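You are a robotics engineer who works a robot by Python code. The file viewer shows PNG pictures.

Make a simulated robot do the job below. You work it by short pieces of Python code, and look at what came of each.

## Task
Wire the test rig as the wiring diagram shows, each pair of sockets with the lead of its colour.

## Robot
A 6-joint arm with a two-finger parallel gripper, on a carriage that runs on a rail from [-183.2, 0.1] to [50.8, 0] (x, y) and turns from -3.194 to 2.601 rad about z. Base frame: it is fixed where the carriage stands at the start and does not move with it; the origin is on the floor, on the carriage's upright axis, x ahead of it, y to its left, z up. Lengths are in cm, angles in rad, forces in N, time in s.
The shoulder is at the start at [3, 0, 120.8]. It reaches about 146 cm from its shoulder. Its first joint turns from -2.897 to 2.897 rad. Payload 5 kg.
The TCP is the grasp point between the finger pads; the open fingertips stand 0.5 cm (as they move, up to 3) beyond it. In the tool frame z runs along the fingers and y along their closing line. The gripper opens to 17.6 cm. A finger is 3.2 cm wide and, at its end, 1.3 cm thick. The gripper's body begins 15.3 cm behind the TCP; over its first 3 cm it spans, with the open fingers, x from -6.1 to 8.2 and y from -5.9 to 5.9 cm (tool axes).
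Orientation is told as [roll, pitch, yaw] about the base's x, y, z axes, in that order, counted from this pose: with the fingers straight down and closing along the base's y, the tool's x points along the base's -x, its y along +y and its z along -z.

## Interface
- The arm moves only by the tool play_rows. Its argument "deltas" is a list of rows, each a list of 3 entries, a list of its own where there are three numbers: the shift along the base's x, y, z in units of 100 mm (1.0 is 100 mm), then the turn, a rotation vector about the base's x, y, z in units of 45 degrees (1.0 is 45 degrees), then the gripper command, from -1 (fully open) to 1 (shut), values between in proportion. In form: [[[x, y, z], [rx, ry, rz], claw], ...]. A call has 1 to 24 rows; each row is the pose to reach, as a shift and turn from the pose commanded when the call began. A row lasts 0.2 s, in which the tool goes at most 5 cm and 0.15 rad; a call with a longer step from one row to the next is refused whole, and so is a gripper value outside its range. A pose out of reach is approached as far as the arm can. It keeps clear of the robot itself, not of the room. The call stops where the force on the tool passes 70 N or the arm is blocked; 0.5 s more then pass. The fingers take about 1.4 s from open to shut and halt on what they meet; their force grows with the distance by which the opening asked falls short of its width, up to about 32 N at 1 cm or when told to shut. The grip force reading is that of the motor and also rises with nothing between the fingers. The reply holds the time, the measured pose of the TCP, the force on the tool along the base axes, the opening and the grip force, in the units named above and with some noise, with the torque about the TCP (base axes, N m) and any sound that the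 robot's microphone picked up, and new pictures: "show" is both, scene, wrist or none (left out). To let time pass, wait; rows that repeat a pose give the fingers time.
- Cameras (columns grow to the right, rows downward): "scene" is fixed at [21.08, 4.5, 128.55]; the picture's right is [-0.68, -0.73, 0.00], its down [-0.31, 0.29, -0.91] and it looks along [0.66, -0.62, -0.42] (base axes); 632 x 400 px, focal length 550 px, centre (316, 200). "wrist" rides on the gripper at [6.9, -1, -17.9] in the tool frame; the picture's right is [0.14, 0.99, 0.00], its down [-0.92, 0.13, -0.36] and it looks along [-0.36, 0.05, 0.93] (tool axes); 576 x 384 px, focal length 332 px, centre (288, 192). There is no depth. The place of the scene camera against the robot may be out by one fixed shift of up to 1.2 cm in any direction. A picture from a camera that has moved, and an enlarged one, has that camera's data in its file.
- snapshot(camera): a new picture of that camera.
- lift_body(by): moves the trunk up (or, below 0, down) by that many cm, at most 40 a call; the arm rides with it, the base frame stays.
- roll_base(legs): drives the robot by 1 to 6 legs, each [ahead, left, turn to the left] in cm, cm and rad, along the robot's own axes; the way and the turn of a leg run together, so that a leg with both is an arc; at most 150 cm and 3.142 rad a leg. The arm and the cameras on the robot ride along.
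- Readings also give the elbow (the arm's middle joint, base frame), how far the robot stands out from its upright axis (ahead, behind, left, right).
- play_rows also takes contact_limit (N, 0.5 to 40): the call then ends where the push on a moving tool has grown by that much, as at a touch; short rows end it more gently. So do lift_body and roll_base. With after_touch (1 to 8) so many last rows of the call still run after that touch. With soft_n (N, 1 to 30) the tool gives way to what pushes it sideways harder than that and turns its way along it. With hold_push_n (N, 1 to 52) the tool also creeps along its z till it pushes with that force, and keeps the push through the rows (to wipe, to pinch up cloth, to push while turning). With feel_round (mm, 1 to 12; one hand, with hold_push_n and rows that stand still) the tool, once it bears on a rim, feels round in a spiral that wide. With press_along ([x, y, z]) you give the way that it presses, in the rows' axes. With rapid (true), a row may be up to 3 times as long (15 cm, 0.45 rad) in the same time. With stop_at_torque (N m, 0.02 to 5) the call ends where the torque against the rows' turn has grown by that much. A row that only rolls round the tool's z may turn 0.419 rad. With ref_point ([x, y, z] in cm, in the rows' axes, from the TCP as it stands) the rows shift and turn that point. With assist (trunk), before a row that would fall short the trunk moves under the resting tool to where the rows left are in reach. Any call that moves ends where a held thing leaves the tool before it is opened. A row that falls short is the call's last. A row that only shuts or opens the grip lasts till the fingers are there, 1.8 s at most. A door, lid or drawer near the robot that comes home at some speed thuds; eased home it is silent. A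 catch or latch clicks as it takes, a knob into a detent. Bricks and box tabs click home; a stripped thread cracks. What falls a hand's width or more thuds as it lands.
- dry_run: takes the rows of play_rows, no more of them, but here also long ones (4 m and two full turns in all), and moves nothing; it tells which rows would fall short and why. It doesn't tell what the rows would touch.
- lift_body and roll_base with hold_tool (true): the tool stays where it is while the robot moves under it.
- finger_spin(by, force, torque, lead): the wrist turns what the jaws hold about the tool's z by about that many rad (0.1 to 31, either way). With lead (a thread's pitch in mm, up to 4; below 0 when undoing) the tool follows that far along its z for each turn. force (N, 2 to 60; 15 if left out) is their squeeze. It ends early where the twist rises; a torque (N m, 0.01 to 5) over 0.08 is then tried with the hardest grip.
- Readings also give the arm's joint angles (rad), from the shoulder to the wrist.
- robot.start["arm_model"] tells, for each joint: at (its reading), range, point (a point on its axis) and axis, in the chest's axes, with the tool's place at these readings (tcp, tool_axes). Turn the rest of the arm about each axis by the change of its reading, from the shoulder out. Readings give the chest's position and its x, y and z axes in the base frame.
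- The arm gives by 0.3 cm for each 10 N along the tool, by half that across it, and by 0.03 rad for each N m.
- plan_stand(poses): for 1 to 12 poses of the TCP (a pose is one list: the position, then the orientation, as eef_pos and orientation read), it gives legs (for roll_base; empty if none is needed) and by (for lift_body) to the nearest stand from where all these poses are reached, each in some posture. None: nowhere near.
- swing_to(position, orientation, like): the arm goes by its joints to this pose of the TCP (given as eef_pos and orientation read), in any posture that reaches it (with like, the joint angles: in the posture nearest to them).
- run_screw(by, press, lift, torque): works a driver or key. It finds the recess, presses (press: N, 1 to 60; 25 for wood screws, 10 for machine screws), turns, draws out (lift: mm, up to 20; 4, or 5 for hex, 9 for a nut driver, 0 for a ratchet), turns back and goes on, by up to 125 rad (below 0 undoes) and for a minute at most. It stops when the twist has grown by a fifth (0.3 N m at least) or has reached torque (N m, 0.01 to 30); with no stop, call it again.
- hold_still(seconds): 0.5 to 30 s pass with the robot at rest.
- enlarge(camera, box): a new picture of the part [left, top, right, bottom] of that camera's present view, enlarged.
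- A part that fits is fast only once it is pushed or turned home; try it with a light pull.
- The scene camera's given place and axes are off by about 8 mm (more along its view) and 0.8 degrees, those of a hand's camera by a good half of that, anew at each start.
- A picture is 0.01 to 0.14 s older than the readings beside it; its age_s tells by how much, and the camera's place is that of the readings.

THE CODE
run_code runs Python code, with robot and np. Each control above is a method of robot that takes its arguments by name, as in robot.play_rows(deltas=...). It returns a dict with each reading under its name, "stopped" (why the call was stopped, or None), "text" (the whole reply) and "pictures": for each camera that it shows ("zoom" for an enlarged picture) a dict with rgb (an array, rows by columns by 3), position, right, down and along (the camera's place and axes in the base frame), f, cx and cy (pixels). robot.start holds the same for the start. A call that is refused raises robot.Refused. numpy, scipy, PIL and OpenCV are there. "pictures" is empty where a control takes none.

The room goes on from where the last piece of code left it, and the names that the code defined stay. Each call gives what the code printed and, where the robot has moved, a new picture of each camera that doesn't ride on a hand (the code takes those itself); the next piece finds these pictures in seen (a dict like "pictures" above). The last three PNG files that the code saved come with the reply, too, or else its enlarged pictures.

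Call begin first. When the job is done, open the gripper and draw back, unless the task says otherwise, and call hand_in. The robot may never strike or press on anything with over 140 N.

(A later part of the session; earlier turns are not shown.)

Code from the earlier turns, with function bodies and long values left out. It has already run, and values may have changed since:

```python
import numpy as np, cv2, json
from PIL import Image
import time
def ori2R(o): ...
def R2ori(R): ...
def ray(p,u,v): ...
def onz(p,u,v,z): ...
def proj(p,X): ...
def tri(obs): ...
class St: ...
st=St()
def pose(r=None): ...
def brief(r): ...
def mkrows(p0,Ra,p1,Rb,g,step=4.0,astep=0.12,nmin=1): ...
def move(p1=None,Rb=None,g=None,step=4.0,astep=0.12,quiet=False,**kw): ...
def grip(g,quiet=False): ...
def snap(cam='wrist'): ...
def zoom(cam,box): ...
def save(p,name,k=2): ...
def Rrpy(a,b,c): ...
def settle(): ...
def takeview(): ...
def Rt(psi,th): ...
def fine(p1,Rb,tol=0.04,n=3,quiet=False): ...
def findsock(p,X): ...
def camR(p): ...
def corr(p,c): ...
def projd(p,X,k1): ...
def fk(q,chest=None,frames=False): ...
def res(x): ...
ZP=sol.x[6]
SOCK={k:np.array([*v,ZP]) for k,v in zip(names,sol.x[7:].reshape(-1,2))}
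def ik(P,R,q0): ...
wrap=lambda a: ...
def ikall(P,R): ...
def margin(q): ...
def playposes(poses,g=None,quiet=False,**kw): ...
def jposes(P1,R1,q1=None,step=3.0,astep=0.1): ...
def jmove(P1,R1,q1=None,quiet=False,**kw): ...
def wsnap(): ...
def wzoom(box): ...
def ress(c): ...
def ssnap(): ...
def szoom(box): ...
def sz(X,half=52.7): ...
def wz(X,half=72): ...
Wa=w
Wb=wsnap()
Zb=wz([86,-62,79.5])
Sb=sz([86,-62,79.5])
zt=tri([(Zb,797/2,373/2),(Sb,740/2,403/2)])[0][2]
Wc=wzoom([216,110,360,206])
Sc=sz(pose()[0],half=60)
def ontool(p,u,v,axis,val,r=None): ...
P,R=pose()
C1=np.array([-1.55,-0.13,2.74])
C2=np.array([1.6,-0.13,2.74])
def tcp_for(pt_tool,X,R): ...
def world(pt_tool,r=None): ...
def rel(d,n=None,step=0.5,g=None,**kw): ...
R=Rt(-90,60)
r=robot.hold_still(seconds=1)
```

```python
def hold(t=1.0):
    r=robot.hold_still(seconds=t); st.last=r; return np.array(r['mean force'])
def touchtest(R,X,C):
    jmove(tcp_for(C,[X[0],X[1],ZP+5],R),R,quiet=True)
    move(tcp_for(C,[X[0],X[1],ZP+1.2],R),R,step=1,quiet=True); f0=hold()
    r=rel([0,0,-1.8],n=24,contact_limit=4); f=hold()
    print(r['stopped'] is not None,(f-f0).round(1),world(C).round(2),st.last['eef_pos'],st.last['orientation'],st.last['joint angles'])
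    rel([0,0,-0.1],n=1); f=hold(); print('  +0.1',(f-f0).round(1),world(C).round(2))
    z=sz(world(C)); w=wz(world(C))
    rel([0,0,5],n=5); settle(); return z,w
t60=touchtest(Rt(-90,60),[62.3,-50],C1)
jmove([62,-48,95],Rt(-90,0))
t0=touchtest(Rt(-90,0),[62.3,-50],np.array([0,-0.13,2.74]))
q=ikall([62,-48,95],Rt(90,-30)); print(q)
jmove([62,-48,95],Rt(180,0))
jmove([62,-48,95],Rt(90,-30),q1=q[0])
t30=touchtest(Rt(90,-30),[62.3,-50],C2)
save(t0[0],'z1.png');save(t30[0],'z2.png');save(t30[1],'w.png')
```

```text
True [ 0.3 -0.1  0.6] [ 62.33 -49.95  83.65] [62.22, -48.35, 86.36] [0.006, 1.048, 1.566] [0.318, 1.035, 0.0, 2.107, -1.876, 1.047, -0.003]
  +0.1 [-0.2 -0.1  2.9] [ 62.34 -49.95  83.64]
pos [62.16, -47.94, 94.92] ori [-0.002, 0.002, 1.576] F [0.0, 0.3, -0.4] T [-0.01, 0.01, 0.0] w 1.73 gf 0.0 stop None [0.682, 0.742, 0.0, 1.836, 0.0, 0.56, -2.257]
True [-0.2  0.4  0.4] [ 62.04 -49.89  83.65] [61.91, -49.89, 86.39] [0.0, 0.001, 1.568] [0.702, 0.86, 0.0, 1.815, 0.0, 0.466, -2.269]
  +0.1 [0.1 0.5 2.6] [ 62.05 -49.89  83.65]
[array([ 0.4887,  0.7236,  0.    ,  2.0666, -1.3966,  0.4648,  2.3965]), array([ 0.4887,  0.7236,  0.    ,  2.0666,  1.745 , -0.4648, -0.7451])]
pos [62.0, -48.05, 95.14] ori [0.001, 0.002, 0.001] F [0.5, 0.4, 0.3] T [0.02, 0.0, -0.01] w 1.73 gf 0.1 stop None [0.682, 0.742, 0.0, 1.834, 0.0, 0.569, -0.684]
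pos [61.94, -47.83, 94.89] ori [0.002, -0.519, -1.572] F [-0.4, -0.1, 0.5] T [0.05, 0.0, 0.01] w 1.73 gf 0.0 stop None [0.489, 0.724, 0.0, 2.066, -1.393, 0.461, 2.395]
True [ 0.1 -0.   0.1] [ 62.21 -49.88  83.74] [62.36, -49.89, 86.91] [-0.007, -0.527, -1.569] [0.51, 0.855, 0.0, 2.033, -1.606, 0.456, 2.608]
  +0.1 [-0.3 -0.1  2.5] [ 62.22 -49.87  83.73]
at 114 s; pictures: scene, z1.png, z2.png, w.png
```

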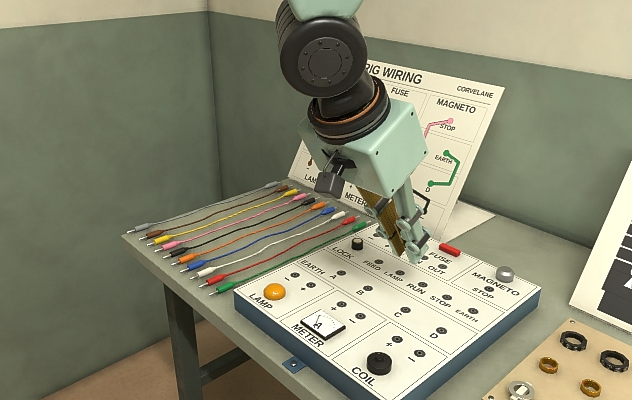

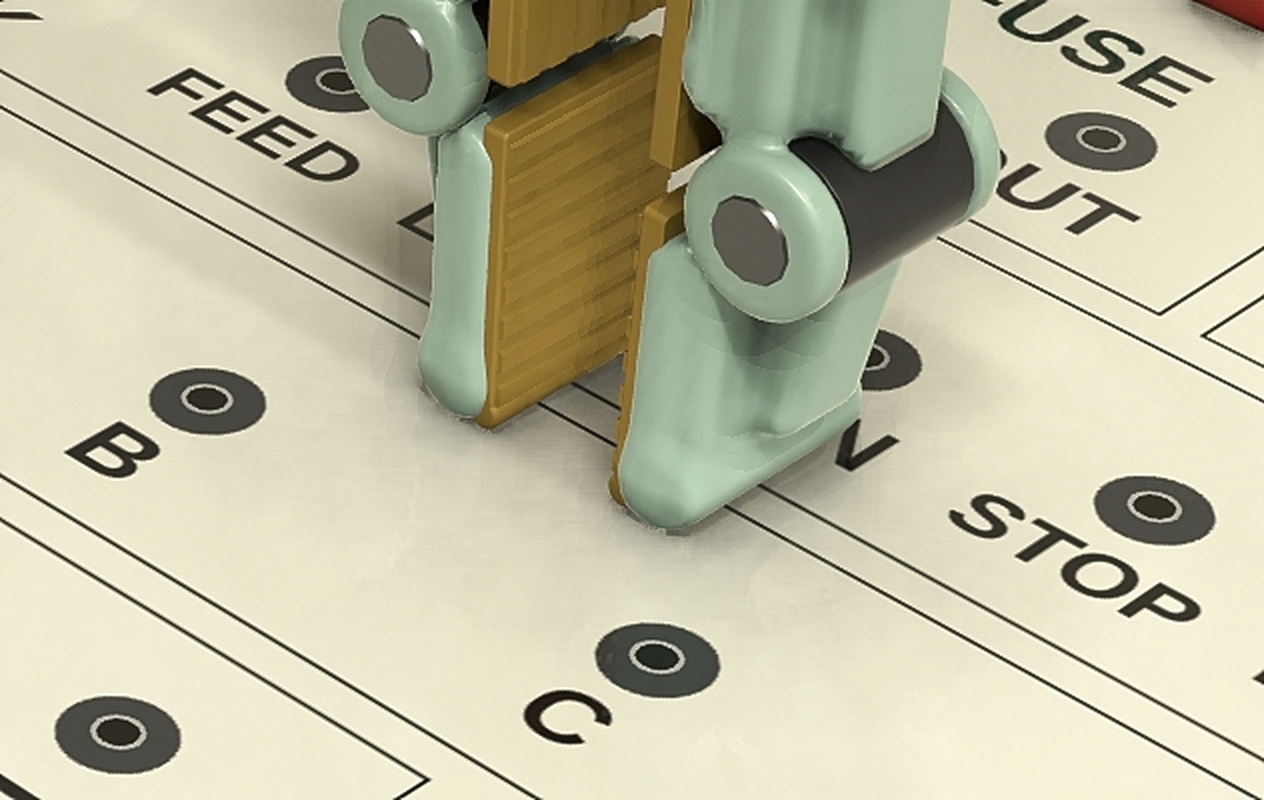

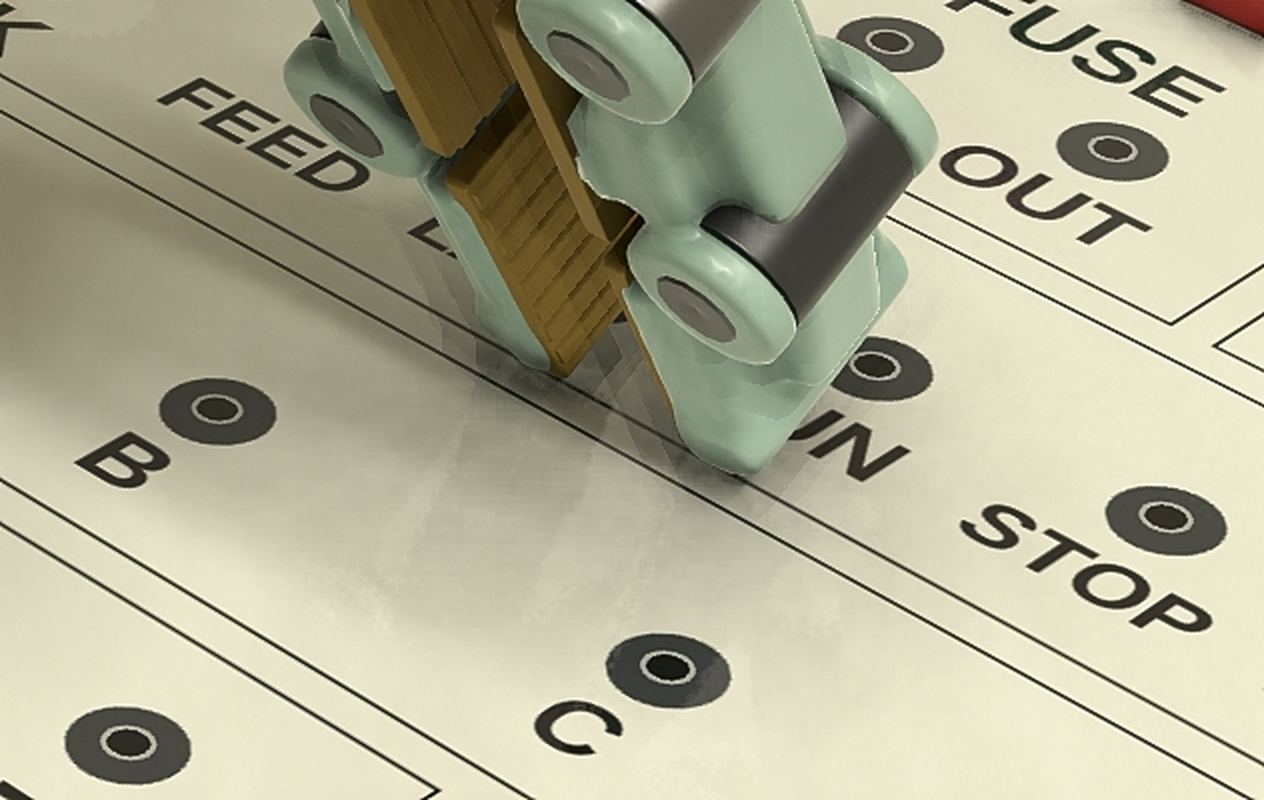

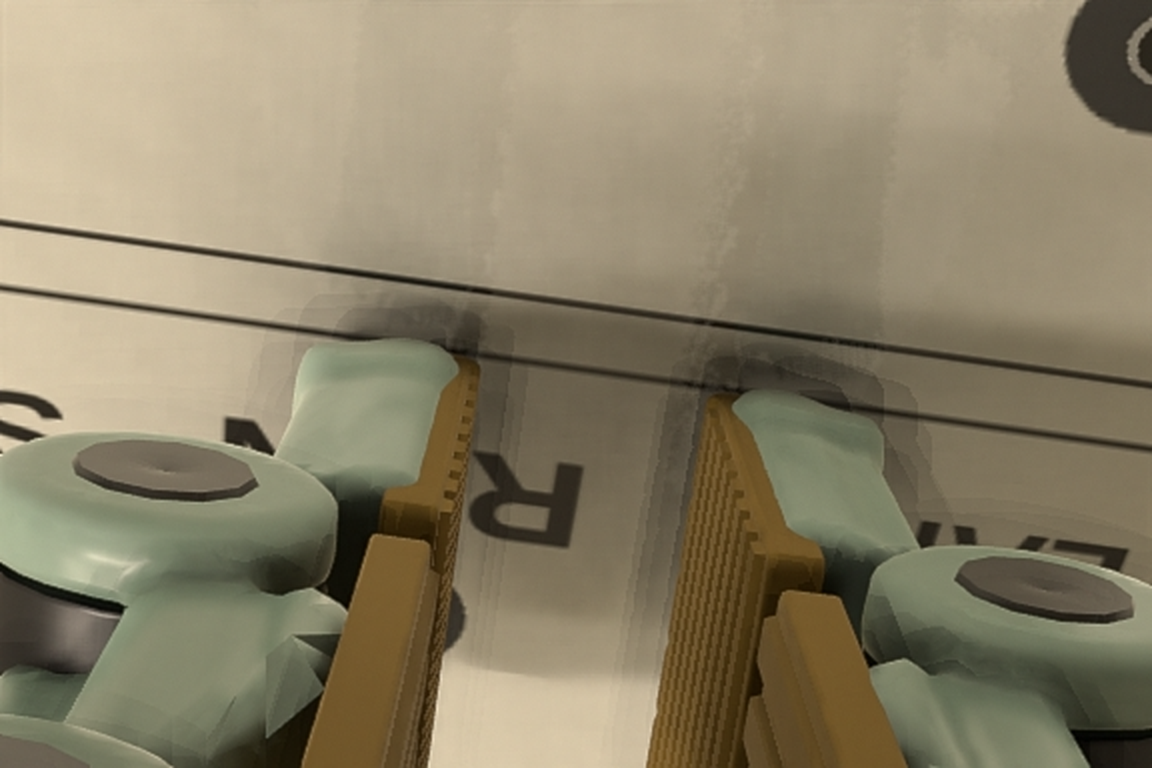

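```python
C1=np.array([-1.7,-0.13,3.0]); C2=np.array([1.8,-0.13,3.0])
ZT=79.76; PR=0.555
def servo(C,X,tol=0.04,n=6,gain=0.8):
    X=np.array(X,float)
    for i in range(n):
        e=X-world(C)
        if np.linalg.norm(e)<tol: break
        rel(e*(gain if np.linalg.norm(e)<0.6 else 1),step=1.0); settle()
        if st.last['stopped']: break
    return X-world(C)
def mark(p,pts,col=(255,0,255),k=2):
    im=cv2.resize(p['rgb'],None,fx=k,fy=k,interpolation=cv2.INTER_CUBIC)
    for X in pts:
        u,v=proj(p,X)*k
        if abs(u)<5000 and abs(v)<5000: cv2.drawMarker(im,(int(round(u-.5)),int(round(v-.5))),col,cv2.MARKER_CROSS,12,1)
    return im
def savei(im,name): Image.fromarray(im).save(name)
LEAD=dict(green=((83.72,-67.10),(83.72,-62.10)),red=((86.64,-67.15),(86.66,-62.12)),white=((89.62,-67.19),(89.65,-62.13)),blue=((92.6,-67.22),(92.55,-62.16)),orange=((95.52,-67.26),(95.51,-62.18)),black=((98.5,-67.29),(98.47,-62.25)),pink=((101.42,-67.32),(101.44,-62.22)),yellow=((104.38,-67.34),(104.37,-62.26)),brown=((107.38,-67.34),(107.36,-62.31)),grey=((110.48,-66.92),(110.67,-61.84)))
def plugpts(tip,a): # a: unit vector toward the tip
    return [tip,tip-a*1.55,tip-a*4.05,tip-a*5.05]
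def pickplan(tip,rear,zs,th,s1):
    tip=np.array([*tip[:2],zs+PR]);rear=np.array([*rear[:2],zs+PR]);a=(tip-rear)/np.linalg.norm(tip-rear)
    tip=(tip+rear)/2+a*2.525
    R=Rt(np.degrees(np.arctan2(a[1],a[0])),th)
    X=tip-a*(1.55+s1); X[2]=zs+0.12
    return dict(tip=tip,a=a,R=R,X=X,th=th,zs=zs)
pk=pickplan(*LEAD['green'],ZT,63,1.85)
jmove([64,-45,100],Rt(180,0))
jmove(tcp_for(C1,pk['X']+[0,6,14],pk['R']),pk['R'])
jmove(tcp_for(C1,pk['X']+[0,0,5],pk['R']),pk['R'])
print(servo(C1,pk['X']+[0,0,1.8]),brief(st.last))
savei(mark(wz(pk['X'],half=60),plugpts(pk['tip'],pk['a'])+[pk['X']]),'w.png')
savei(mark(sz(pk['X']),plugpts(pk['tip'],pk['a'])+[world(C1)]),'z1.png')
```

```text
pos [64.04, -45.11, 100.0] ori [-0.001, 0.005, 0.002] F [0.1, 0.0, 0.3] T [0.03, 0.03, 0.01] w 1.73 gf 0.0 stop None [0.635, 0.681, 0.0, 1.822, -0.007, 0.642, -0.63]
pos [83.48, -55.82, 96.87] ori [-0.004, 1.1, 1.566] F [0.3, -0.3, -0.1] T [0.02, 0.05, 0.0] w 1.73 gf 0.1 stop None [0.314, 1.023, 0.0, 1.607, -1.592, 1.012, -0.578]
pos [83.72, -61.77, 87.6] ori [0.004, 1.103, 1.576] F [-0.1, -0.2, 1.3] T [-0.01, 0.0, -0.02] w 1.73 gf 0.0 stop None [0.379, 1.161, 0.0, 1.503, -1.669, 0.986, -0.541]
[-0.0649  0.0346  0.118 ] pos [83.66, -61.86, 84.44] ori [0.005, 1.099, 1.576] F [0.9, -0.4, -0.1] T [-0.04, 0.03, -0.03] w 1.73 gf 0.0 stop None
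at 131 s; pictures: scene, w.png, z1.png
```

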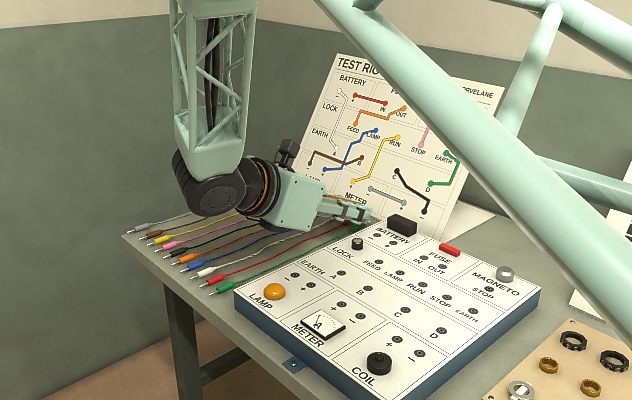

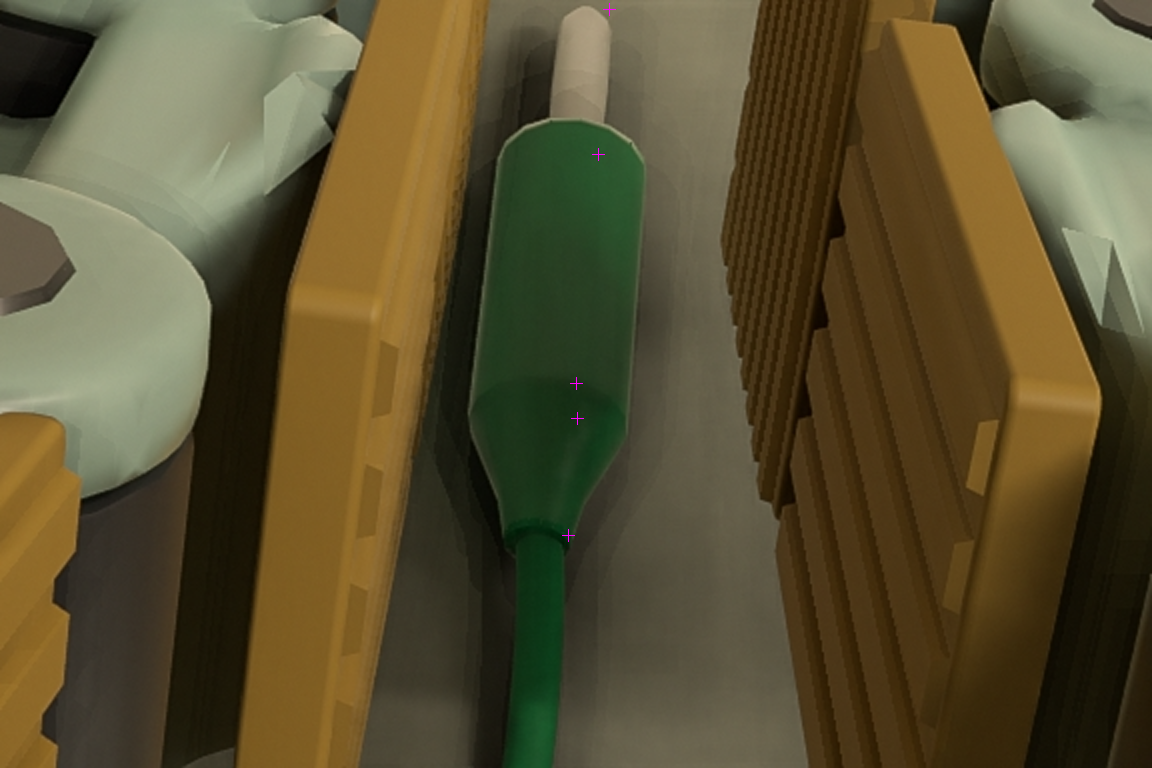

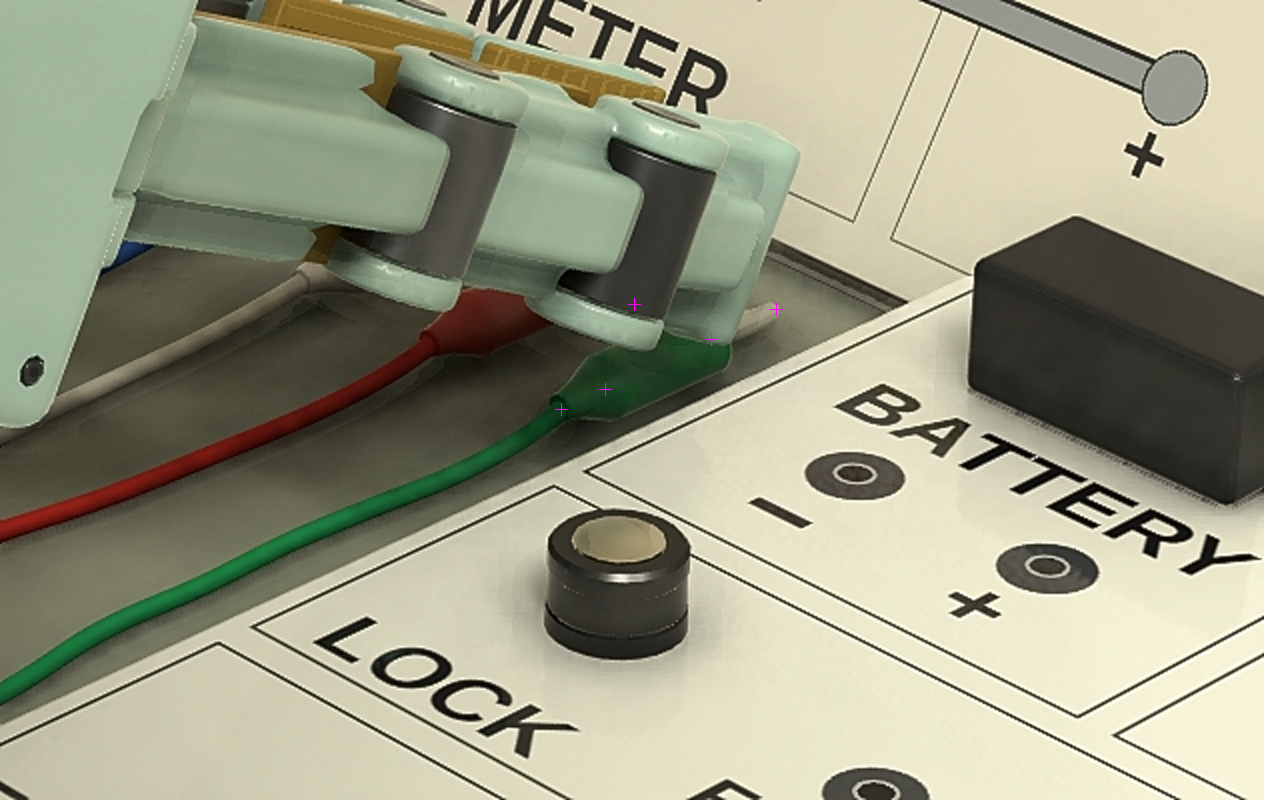

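```python
from scipy.ndimage import map_coordinates, gaussian_filter
from scipy.optimize import minimize
def projN(p,X):
    d=np.asarray(X)-p['position']; z=d@p['along']
    return np.stack([p['cx']+p['f']*(d@p['right'])/z,p['cy']+p['f']*(d@p['down'])/z],-1)
PS=np.array([-1.55,-1.45,-1.3,0,0.001,2.5,3.1,3.5]); PRR=np.array([0.02,0.14,0.2,0.2,0.555,0.555,0.29,0.22])
def outline(p,F,a,smin=-1.3,smax=3.4):
    # F: centre of barrel's front face, a: unit toward the tip. returns points and normals in the image
    v=F-p['position']; v=v/np.linalg.norm(v); n=np.cross(a,v); n/=np.linalg.norm(n); m=np.cross(n,a)
    pts=[];nr=[]
    ss=np.concatenate([np.linspace(-1.25,-0.5,6),np.linspace(0.1,2.4,20),np.linspace(2.6,3.4,8)]); ss=ss[(ss>=smin)&(ss<=smax)]
    for sg in(1,-1):
        A=projN(p,F-np.outer(ss,a)+sg*np.outer(np.interp(ss,PS,PRR),n))
        B=projN(p,F-np.outer(ss+0.02,a)+sg*np.outer(np.interp(ss+0.02,PS,PRR),n))
        pts.append(A);nr.append(B-A)
    # front rim arc that forms the silhouette
    sg=1 if (projN(p,F+m*0.1)-projN(p,F))@(projN(p,F+a*0.1)-projN(p,F))>0 else -1
    t=np.radians(np.array([-70,-60,-50,-40,-30,30,40,50,60,70.]))
    A=projN(p,F+PR*(np.outer(np.sin(t),n)+sg*np.outer(np.cos(t),m)));B=projN(p,F+PR*(np.outer(np.sin(t+.02),n)+sg*np.outer(np.cos(t+.02),m)))
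    pts.append(A);nr.append(B-A)
    pts=np.vstack(pts);T=np.vstack(nr);T/=np.linalg.norm(T,axis=1)[:,None]+1e-9
    return pts,np.stack([-T[:,1],T[:,0]],1)
def grads(p,sig):
    im=np.sqrt(p['rgb'].astype(float)+4)
    lum=im.mean(2,keepdims=True); ch=np.concatenate([lum*0.6,(im-lum)*2.0],2)
    return [gaussian_filter(ch,(sig,sig,0),order=o)*sig for o in((0,1,0),(1,0,0))]
def score(p,G,F,a,**kw):
    pts,nr=outline(p,F,a,**kw); co=[pts[:,1]-.5,pts[:,0]-.5]
    g=np.stack([map_coordinates(G[0][...,c],co,order=1)*nr[:,0]+map_coordinates(G[1][...,c],co,order=1)*nr[:,1] for c in range(4)],1)
    return np.mean(np.sqrt(np.linalg.norm(g,axis=1)+0.01))
def fitplug(pics,par2pose,x0,rng,n=400,kws=None,seed=0):
    x0=np.array(x0,float);rng=np.array(rng,float);rs=np.random.RandomState(seed)
    kws=kws or [{}]*len(pics)
    F0,_=par2pose(x0)
    ppc=[p['f']/np.linalg.norm(F0-p['position']) for p in pics]
    cand=[x0]+[x0+rng*rs.uniform(-1,1,len(x0)) for i in range(n)]
    for lv,sc in enumerate((0.06,0.02)):
        Gs=[grads(p,max(0.8,sc*k)) for p,k in zip(pics,ppc)]
        def cost(x):
            F,a=par2pose(x); return -sum(score(p,G,F,a,**kw) for p,G,kw in zip(pics,Gs,kws))+np.sum(np.clip(np.abs(x-x0)/rng-1.3,0,9)**2)
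        cand=sorted(cand,key=cost)[:5 if lv==0 else 2]
        cand=[minimize(cost,c,method='Nelder-Mead',options=dict(initial_simplex=np.vstack([c,c+np.diag(rng*0.12/(1+2*lv))]),xatol=0.003,fatol=1e-4,maxfev=150)).x for c in cand]
    x=min(cand,key=cost); return x,-cost(x)
def drawplug(p,F,a,k=2,extra=(),im=None,**kw):
    if im is None: im=mark(p,list(extra)+[F+a*1.55],k=k)
    pts,_=outline(p,F,a,**kw)
    for u,v in pts*k: cv2.circle(im,(int(round(u-.5)),int(round(v-.5))),1 if k<1.5 else 2,(0,255,255),-1)
    return im
def lying(zs): return lambda x:(np.array([x[0],x[1],zs+PR]),np.array([np.cos(x[2]),np.sin(x[2]),0]))
def refit(pk,rng=(0.4,0.4,0.08),half=66):
    F=pk['tip']-pk['a']*1.55; w=wz(F-pk['a']*1.0,half=half)
    x,sc=fitplug([w],lying(pk['zs']),[F[0],F[1],np.arctan2(pk['a'][1],pk['a'][0])],rng)
    F2,a=lying(pk['zs'])(x); print('refit shift',(F2-F).round(2),'yaw',np.degrees(x[2]).round(1),'score',round(sc,2))
    return F2,a,drawplug(w,F2,a,k=1)
t=time.time(); F,a,im=refit(pk); print(time.time()-t); savei(im,'w.png')
```

```text
refit shift [0.19 0.17 0.  ] yaw -90.5 score 0.9
2.6595003604888916
at 131 s; pictures: w.png
```

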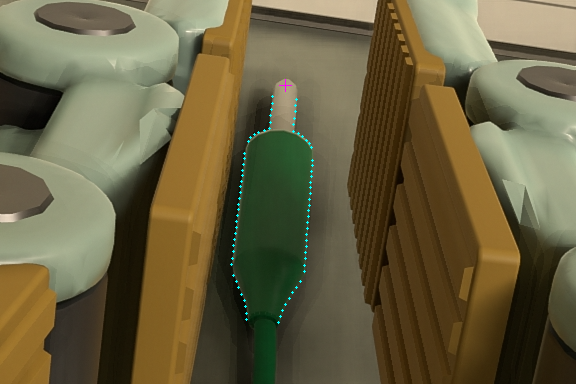

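```python
def setpk(pk,F,a,s1):
    pk['tip']=F+a*1.55;pk['a']=a;X=F-a*s1;X[2]=pk['zs']+0.12;pk['X']=X
setpk(pk,F,a,1.9)
e=pk['X']+[0,0,1.2]-world(C1); rel(e,step=0.3); settle(); print(pk['X']-world(C1))
F,a,im0=refit(pk); setpk(pk,F,a,1.9)
e=pk['X']-world(C1); print(e)
f0=hold(0.5)
r=rel(e*[1,1,0]+[0,0,-0.5],step=0.2,contact_limit=4); print(r['stopped'])
r=rel([0,0,e[2]+0.5-0.4],step=0.08,contact_limit=3.5); f=hold(0.5); print(r['stopped'],f-f0,pk['X']-world(C1))
F,a,im1=refit(pk); P,R=pose(); print('in tool',R.T@(F-P),R.T@a)
savei(np.hstack([im0,im1]),'w.png')
save(sz(pk['X']),'z1.png',1.5)
```

```text
[-0.0549 -0.043  -1.2658]
refit shift [-0.18 -0.02  0.  ] yaw -90.6 score 0.85
[-0.2356 -0.0639 -1.2658]
None
stopped in row 15: the force on the tool changed by as much as was asked; the commanded pose now lies on the row's line, as far along as the tool got [-0.75  0.42  0.  ] [0.1663 0.0191 0.0823]
refit shift [0.21 0.1  0.  ] yaw -90.3 score 0.91
in tool [-0.4352 -0.4881  4.3506] [0.4518 0.0032 0.8921]
at 138 s; pictures: scene, w.png, z1.png
```

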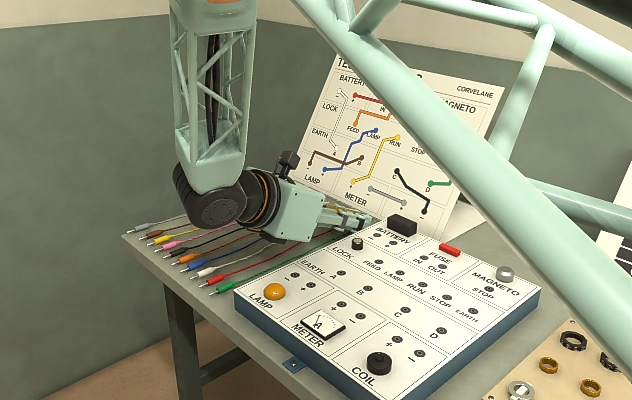

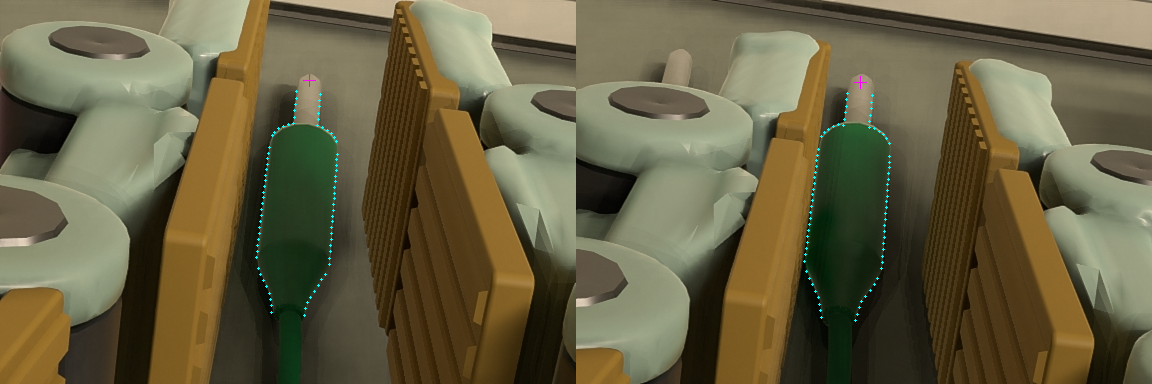

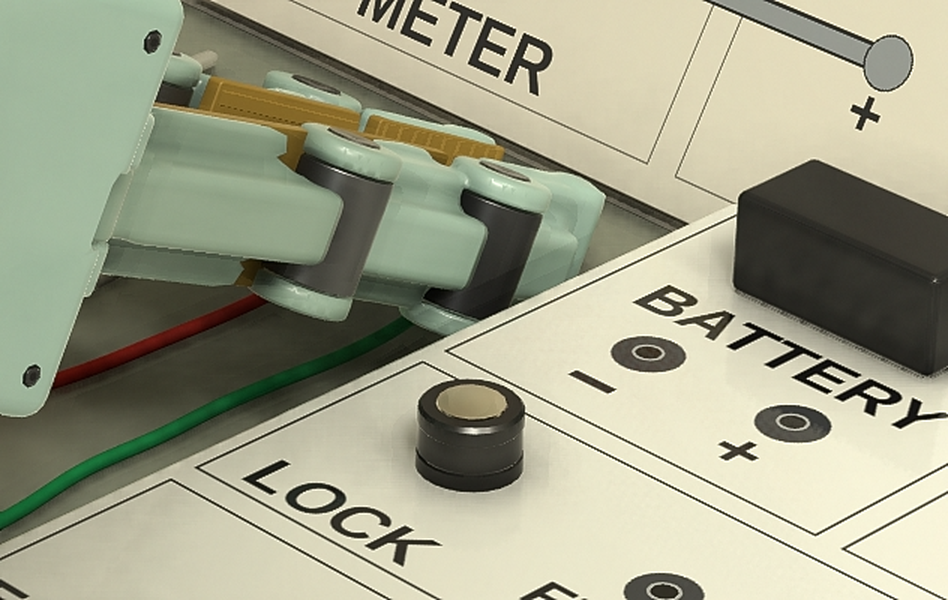

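```python
rel([0.12,0,0.04],n=1); settle()
def close(gs=(0.84,0.88,0.92,0.96,1,1)):
    r=robot.play_rows(deltas=[[[0,0,0],[0,0,0],g] for g in gs]); st.last=r; st.grip=gs[-1]; f=hold(0.5); print(brief(st.last),f)
close()
def inhand(x): # front face x,z in tool, pitch angle
    P,R=pose(); return P+R@np.array([x[0],x[3],x[1]]),R@np.array([np.sin(x[2]),0,np.cos(x[2])])
w1=wz(world(np.array([-0.4,0,4.0])),half=60)
rel([0,1,5],step=0.7); settle(); print(brief(st.last))
w2=wz(world(np.array([-0.4,0,4.0])),half=60)
savei(np.hstack([w1['rgb'],w2['rgb']]),'w.png')
save(sz(world(C1)),'z1.png',1.5)
```

```text
pos [83.56, -61.64, 82.7] ori [0.004, 1.099, 1.576] F [0.1, 0.0, 0.2] T [-0.01, -0.03, 0.03] w 0.98 gf 31.7 stop None [-0.08 -0.38  0.1 ]
pos [83.58, -60.57, 87.79] ori [0.004, 1.099, 1.576] F [0.8, 0.6, -0.1] T [0.01, -0.04, 0.01] w 0.98 gf 32.1 stop None
at 144 s; pictures: scene, w.png, z1.png
```

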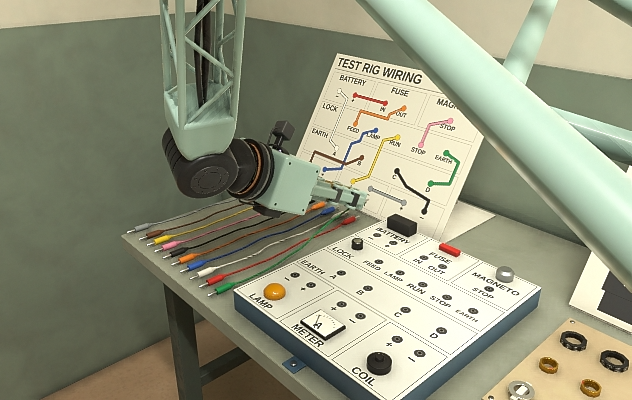

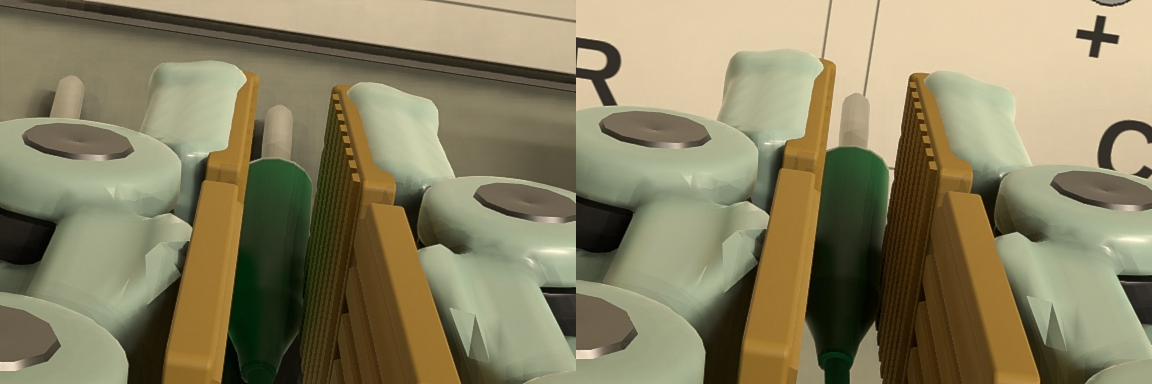

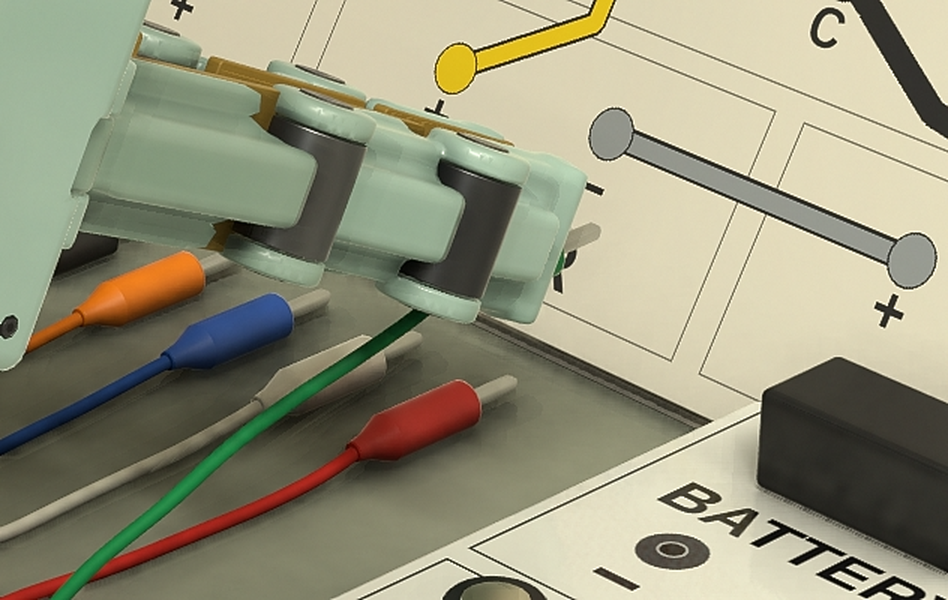

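```python
P,R=pose()
move(P+[0,7,12],R,step=2); settle(); a1=ssnap()
move(P+[0,18,24],R,step=2); settle(); a2=ssnap()
move(P+[-2,20,32],R,step=2); hold(1.5); a3=ssnap()
print(st.last['joint angles'])
savei(np.vstack([np.hstack([a1['rgb'],a2['rgb']])]),'z1.png')
```

```text
pos [83.67, -53.5, 99.69] ori [0.007, 1.097, 1.572] F [-0.4, -0.9, 0.8] T [0.02, 0.02, -0.02] w 0.98 gf 31.3 stop None
pos [83.62, -42.8, 111.87] ori [0.004, 1.098, 1.572] F [0.7, -0.8, -0.6] T [0.06, 0.04, -0.07] w 0.98 gf 31.9 stop None
pos [81.28, -40.77, 119.64] ori [0.002, 1.099, 1.578] F [-0.1, -0.7, -0.3] T [-0.02, -0.04, 0.03] w 0.98 gf 31.6 stop None
[0.14, 0.695, 0.0, 1.742, -1.353, 1.127, -0.789]
at 153 s; pictures: scene, z1.png
```

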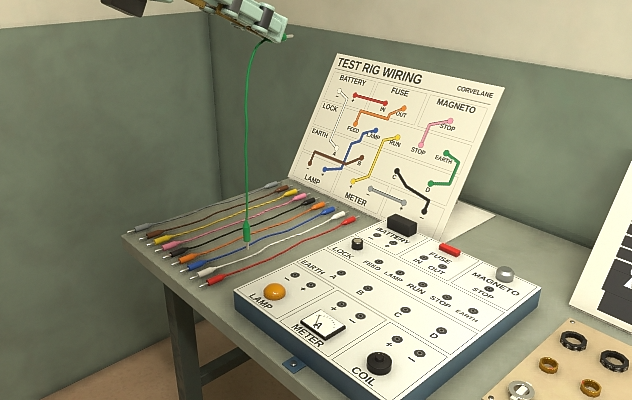

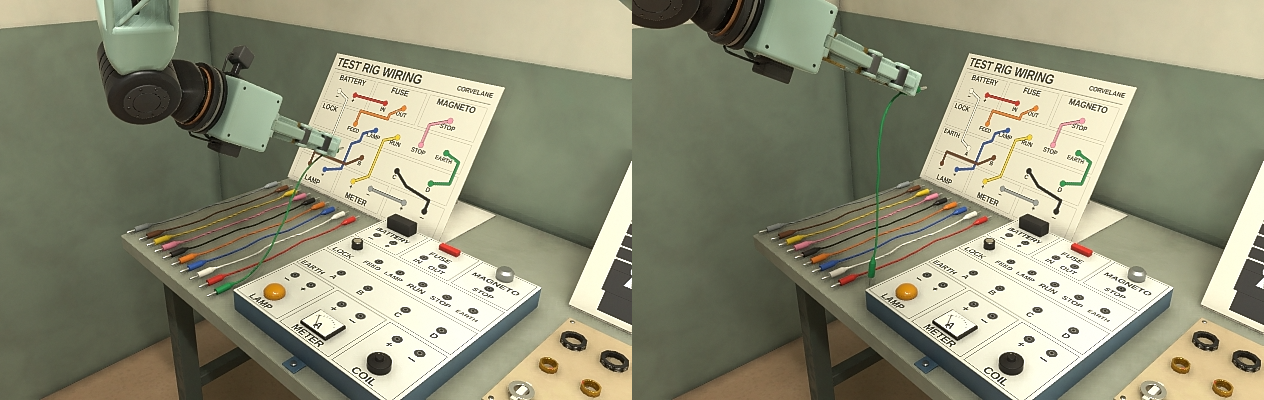

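```python
def simpath(poses,q=None):
    q=np.array(st.last['joint angles'] if q is None else q,float);mm=9;mj=0;m6=9
    for P,R in poses:
        q2,ok=ik(P,R,q); 
        if not ok: return dict(ok=False)
        mj=max(mj,np.abs(q2-q).max());q=q2;mm=min(mm,margin(q));m6=min(m6,abs(q[5]))
    return dict(ok=mm>0.03,margin=round(mm,2),jump=round(mj,2),min6=round(m6,2),q=q.round(2))
def cur_pt():
    P,R=pose(); y=R[:,1]; psi=np.degrees(np.arctan2(y[0],-y[1])); h=np.array([np.cos(np.radians(psi)),np.sin(np.radians(psi)),0])
    return psi,np.degrees(np.arctan2(R[:,2]@h,-R[2,2]))
def ppath(C,way,step=2.5,astep=5.5,start=None):
    # way: list of (point, psi, theta) for the tool point C; psi unwrapped relative to present
    if start is None:
        X0=world(C);ps0,th0=cur_pt(); ps0+=360*np.round((way[0][1]-ps0)/360)
    else: X0,ps0,th0=start
    out=[]
    for X,ps,th in way:
        X=np.array(X,float);n=int(max(1,np.ceil(np.linalg.norm(X-X0)/step),np.ceil(np.hypot(ps-ps0,th-th0)/astep)))
        for i in range(1,n+1):
            t=i/n;R=Rt(ps0+(ps-ps0)*t,th0+(th-th0)*t);out.append((tcp_for(C,X0+(X-X0)*t,R),R))
        X0,ps0,th0=X,ps,th
    return out
def go(C,way,step=2.5,astep=5.5,quiet=False,**kw):
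    out=ppath(C,way,step,astep); sm=simpath(out)
    assert sm['ok'] and sm['jump']<0.6,sm
    r=playposes(out,quiet=True,**kw); settle()
    if not quiet: print('at',world(C).round(2),np.round(cur_pt(),1),st.last['joint angles'],'w',st.last['gripper_width'],'F',st.last['mean force'])
    return r
print(cur_pt())
TIP=np.array([-0.435,-0.13,4.35])+1.55*np.array([0.454,0,0.891])
go(TIP,[([78,-45,118],-90,20),([72,-49,114],-180,-27)])
hold(1.5)
save(szoom([180,0,560,240]),'z1.png',1.5); save(wsnap(),'w.png',1.5)
```

```text
(np.float64(-89.69559211711545), np.float64(62.96807567817302))
at [ 72.   -48.88 113.83] [-179.9  -26.9] [0.757, 0.463, 0.0, 1.841, 0.614, 0.574, -1.237] w 0.98 F [0.07, 0.08, -0.42]
at 163 s; pictures: scene, z1.png, w.png
```

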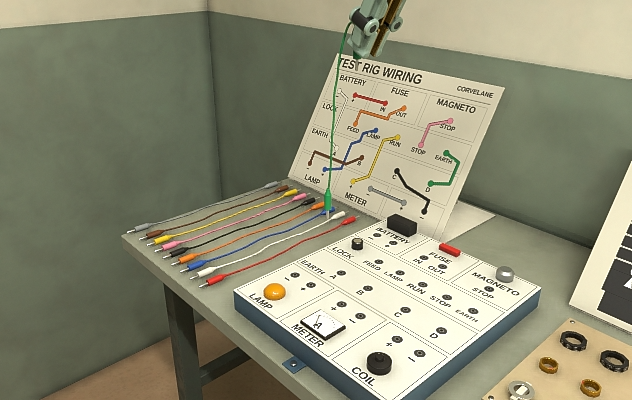

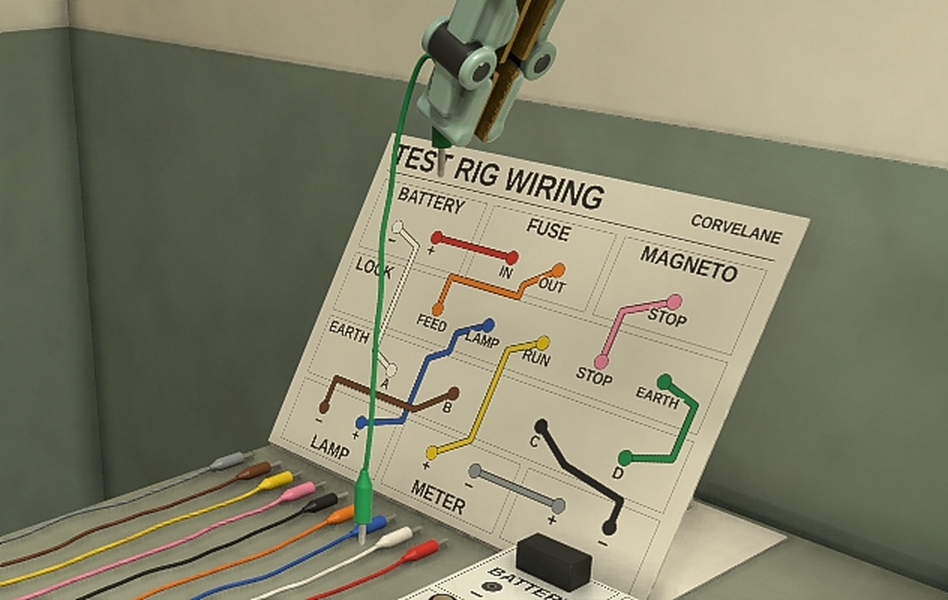

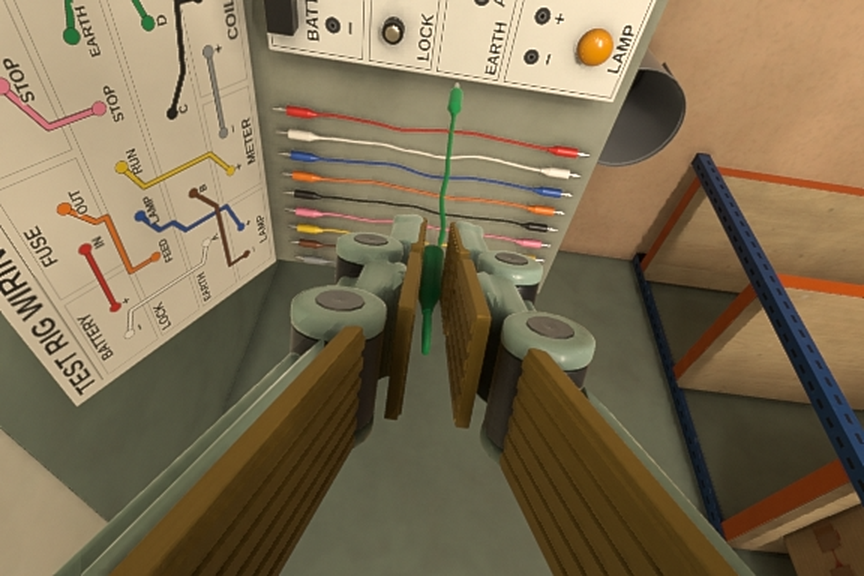

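```python
S1=szoom([180,0,560,240]);W1=wsnap()
print('hang tip',tri([(S1,362/1.5,544/1.5),(W1,457/1.5,84/1.5)]))
Sh=sz(world(TIP)+[0,0,1.5],half=40); Wh=wz(world(TIP)+[0,0,1.5],half=50)
P,R=pose()
Fh=world(TIP)+[0,0,1.55]
savei(np.hstack([drawplug(Sh,Fh,np.array([0,0,-1.]),k=1)[:384],drawplug(Wh,Fh,np.array([0,0,-1.]),k=1)]),'w.png')
frames=[]
for X in([69.5,-49.5,108],[67.5,-49.5,104],[64,-49,99],[58,-47.5,92],[52.8,-46.4,87]):
    go(TIP,[(X,-180,-27)],step=1.2); frames.append(szoom([250,110,560,400])['rgb'])
h=min(f.shape[0] for f in frames)
savei(np.hstack([cv2.resize(f,None,fx=.6,fy=.6,interpolation=cv2.INTER_AREA) for f in frames]),'z1.png')
```

```text
hang tip (array([ 75.9972, -47.3741,  90.7505]), [array([1. , 0.5]), array([0.3, 0.8])])
at [ 69.51 -49.61 108.  ] [179.6 -26.7] [0.784, 0.503, 0.0, 1.922, 0.737, 0.483, -1.4] w 0.98 F [-0.08, 0.02, -0.02]
at [ 67.45 -49.46 104.23] [-179.9  -27. ] [0.812, 0.532, 0.0, 1.981, 0.883, 0.443, -1.588] w 0.98 F [0.1, 0.38, -0.1]
at [ 64.04 -48.9   98.89] [-179.9  -27.3] [0.843, 0.572, 0.0, 2.075, 1.15, 0.384, -1.909] w 0.98 F [0.23, -0.08, -0.21]
at [ 58.09 -47.58  92.  ] [-179.8  -26.7] [0.899, 0.635, 0.0, 2.199, 1.552, 0.36, -2.396] w 0.98 F [-0.09, -0.05, -0.24]
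at [ 52.67 -46.33  87.04] [179.7 -27.3] [0.963, 0.696, 0.0, 2.304, 1.913, 0.41, -2.843] w 0.98 F [0.14, 0.36, -0.01]
at 175 s; pictures: scene, w.png, z1.png
```

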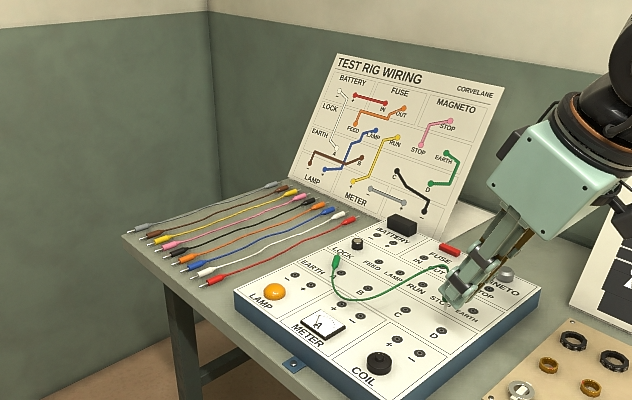

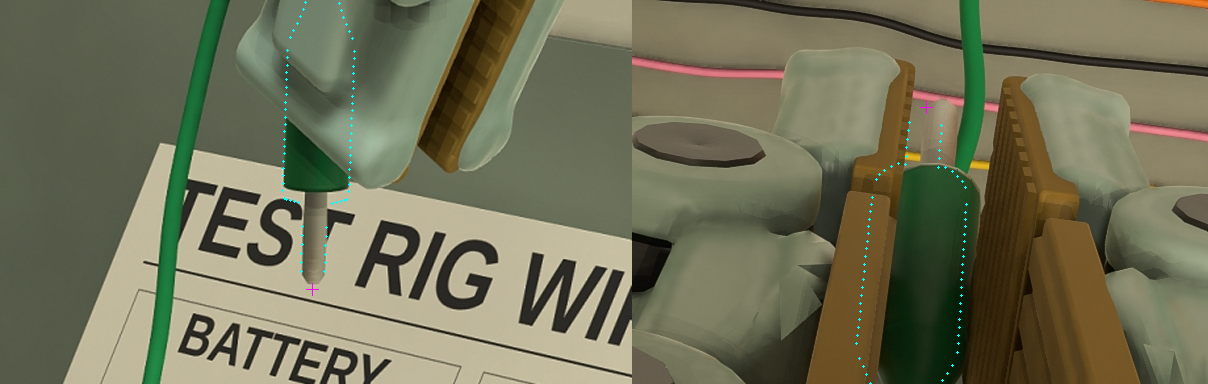

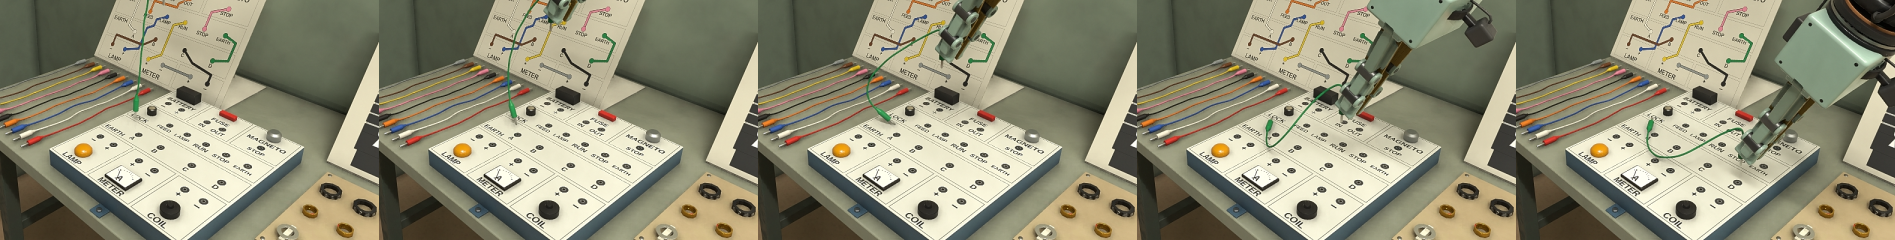

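```python
def circ(p,X,rad,n=36):
    t=np.linspace(0,2*np.pi,n,endpoint=False)
    A=projN(p,X+rad*np.stack([np.cos(t),np.sin(t),0*t],1));B=projN(p,X+rad*np.stack([np.cos(t+.01),np.sin(t+.01),0*t],1))
    T=B-A;T/=np.linalg.norm(T,axis=1)[:,None];N=np.stack([-T[:,1],T[:,0]],1)
    N*=np.sign(((A-A.mean(0))*N).sum(1))[:,None]
    return A,N
def fitsock(p,X,rng=0.7):
    ppc=p['f']/np.linalg.norm(X-p['position']); lum=np.sqrt(p['rgb'].astype(float).mean(2))
    best=np.zeros(2)
    for sc,g in((0.05,np.arange(-rng,rng+.01,0.05)),(0.02,np.arange(-.06,.061,0.01))):
        sig=max(0.8,sc*ppc);gx=gaussian_filter(lum,sig,order=(0,1))*sig;gy=gaussian_filter(lum,sig,order=(1,0))*sig
        out=[]
        for dx in g:
            for dy in g:
                A,N=circ(p,X+[best[0]+dx,best[1]+dy,0],0.765);co=[A[:,1]-.5,A[:,0]-.5]
                v=map_coordinates(gx,co,order=1)*N[:,0]+map_coordinates(gy,co,order=1)*N[:,1]
                out.append((np.mean(np.sqrt(np.clip(v,0,None))),best[0]+dx,best[1]+dy))
        b=max(out);best=np.array(b[1:])
    return X+[*best,0],b[0]
def shiftcam(p,d):
    q=dict(p);q['position']=p['position']+d;return q
def standing(x): 
    a=np.array([x[3],x[4],-1.]);return np.array(x[:3]),a/np.linalg.norm(a)
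def look_ins(name,usescene=True,half=56,tag='w.png',anchor=None):
    global TIP,AX
    X=SOCK[name]; tip=world(TIP); P,R=pose(); a0=R@AX
    w=wz((tip+X)/2+[0,0,0.8],half=half)
    Xs,sc=fitsock(w,X if anchor is None else SOCK[anchor]); d=(X if anchor is None else SOCK[anchor])-Xs
    w=shiftcam(w,d)
    s_=sz((tip+X)/2+[0,0,1],half=36)
    F0=tip+d-a0*1.55
    pics=[w,s_] if usescene else [w]
    kws=[{},dict(smax=1.2)]
    x,scp=fitplug(pics,standing,[*F0,a0[0]/-a0[2],a0[1]/-a0[2]],[.3,.3,.3 if usescene else 0.01,.05,.05],kws=kws[:len(pics)])
    F,a=standing(x); t2=F+a*1.55
    im=[]
    for p,kw in zip([w,s_],kws):
        i_=drawplug(p,F,a,k=1,extra=[X,np.array([t2[0],t2[1],X[2]])],**kw)
        for u,v in circ(p,X,0.765)[0]: cv2.circle(i_,(int(u),int(v)),1,(255,255,0),-1)
        im.append(i_[:384])
    savei(np.hstack(im),tag)
    print('sock shift',d.round(2),round(sc,2),'| tip-socket',(t2-X).round(2),'axis',a.round(3),round(scp,2),'| tip in tool',(R.T@(t2-d-P)).round(2))
    return t2-X,a,R.T@(t2-d-P)
AX=np.array([0.454,0,0.891]); TIP=TIP+[0,0.19,-0.1]
rel([0,0,-2.0],step=0.5);settle()
e,a,tt=look_ins('D')
```

```text
sock shift [-0.31  0.06  0.  ] 0.84 | tip-socket [-0.18  0.2   1.53] axis [-0.006  0.023 -1.   ] 1.03 | tip in tool [ 0.23 -0.06  5.9 ]
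at 177 s; pictures: scene, w.png
```

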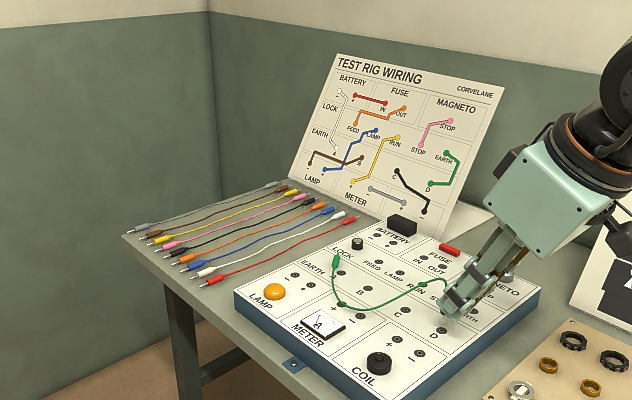

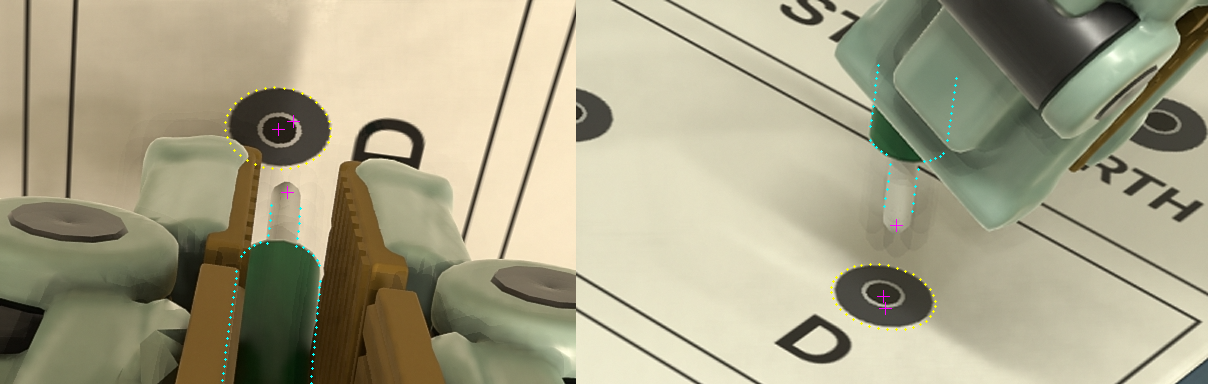

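```python
TIP=tt
rel([-e[0]*0.8,-e[1]*0.8,-0.9],step=0.25);settle()
e,a,tt=look_ins('D')
```

```text
sock shift [-0.21  0.25  0.  ] 0.75 | tip-socket [-0.06  0.11  0.68] axis [-0.01   0.036 -0.999] 1.12 | tip in tool [ 0.35 -0.22  5.86]
at 179 s; pictures: scene, w.png
```

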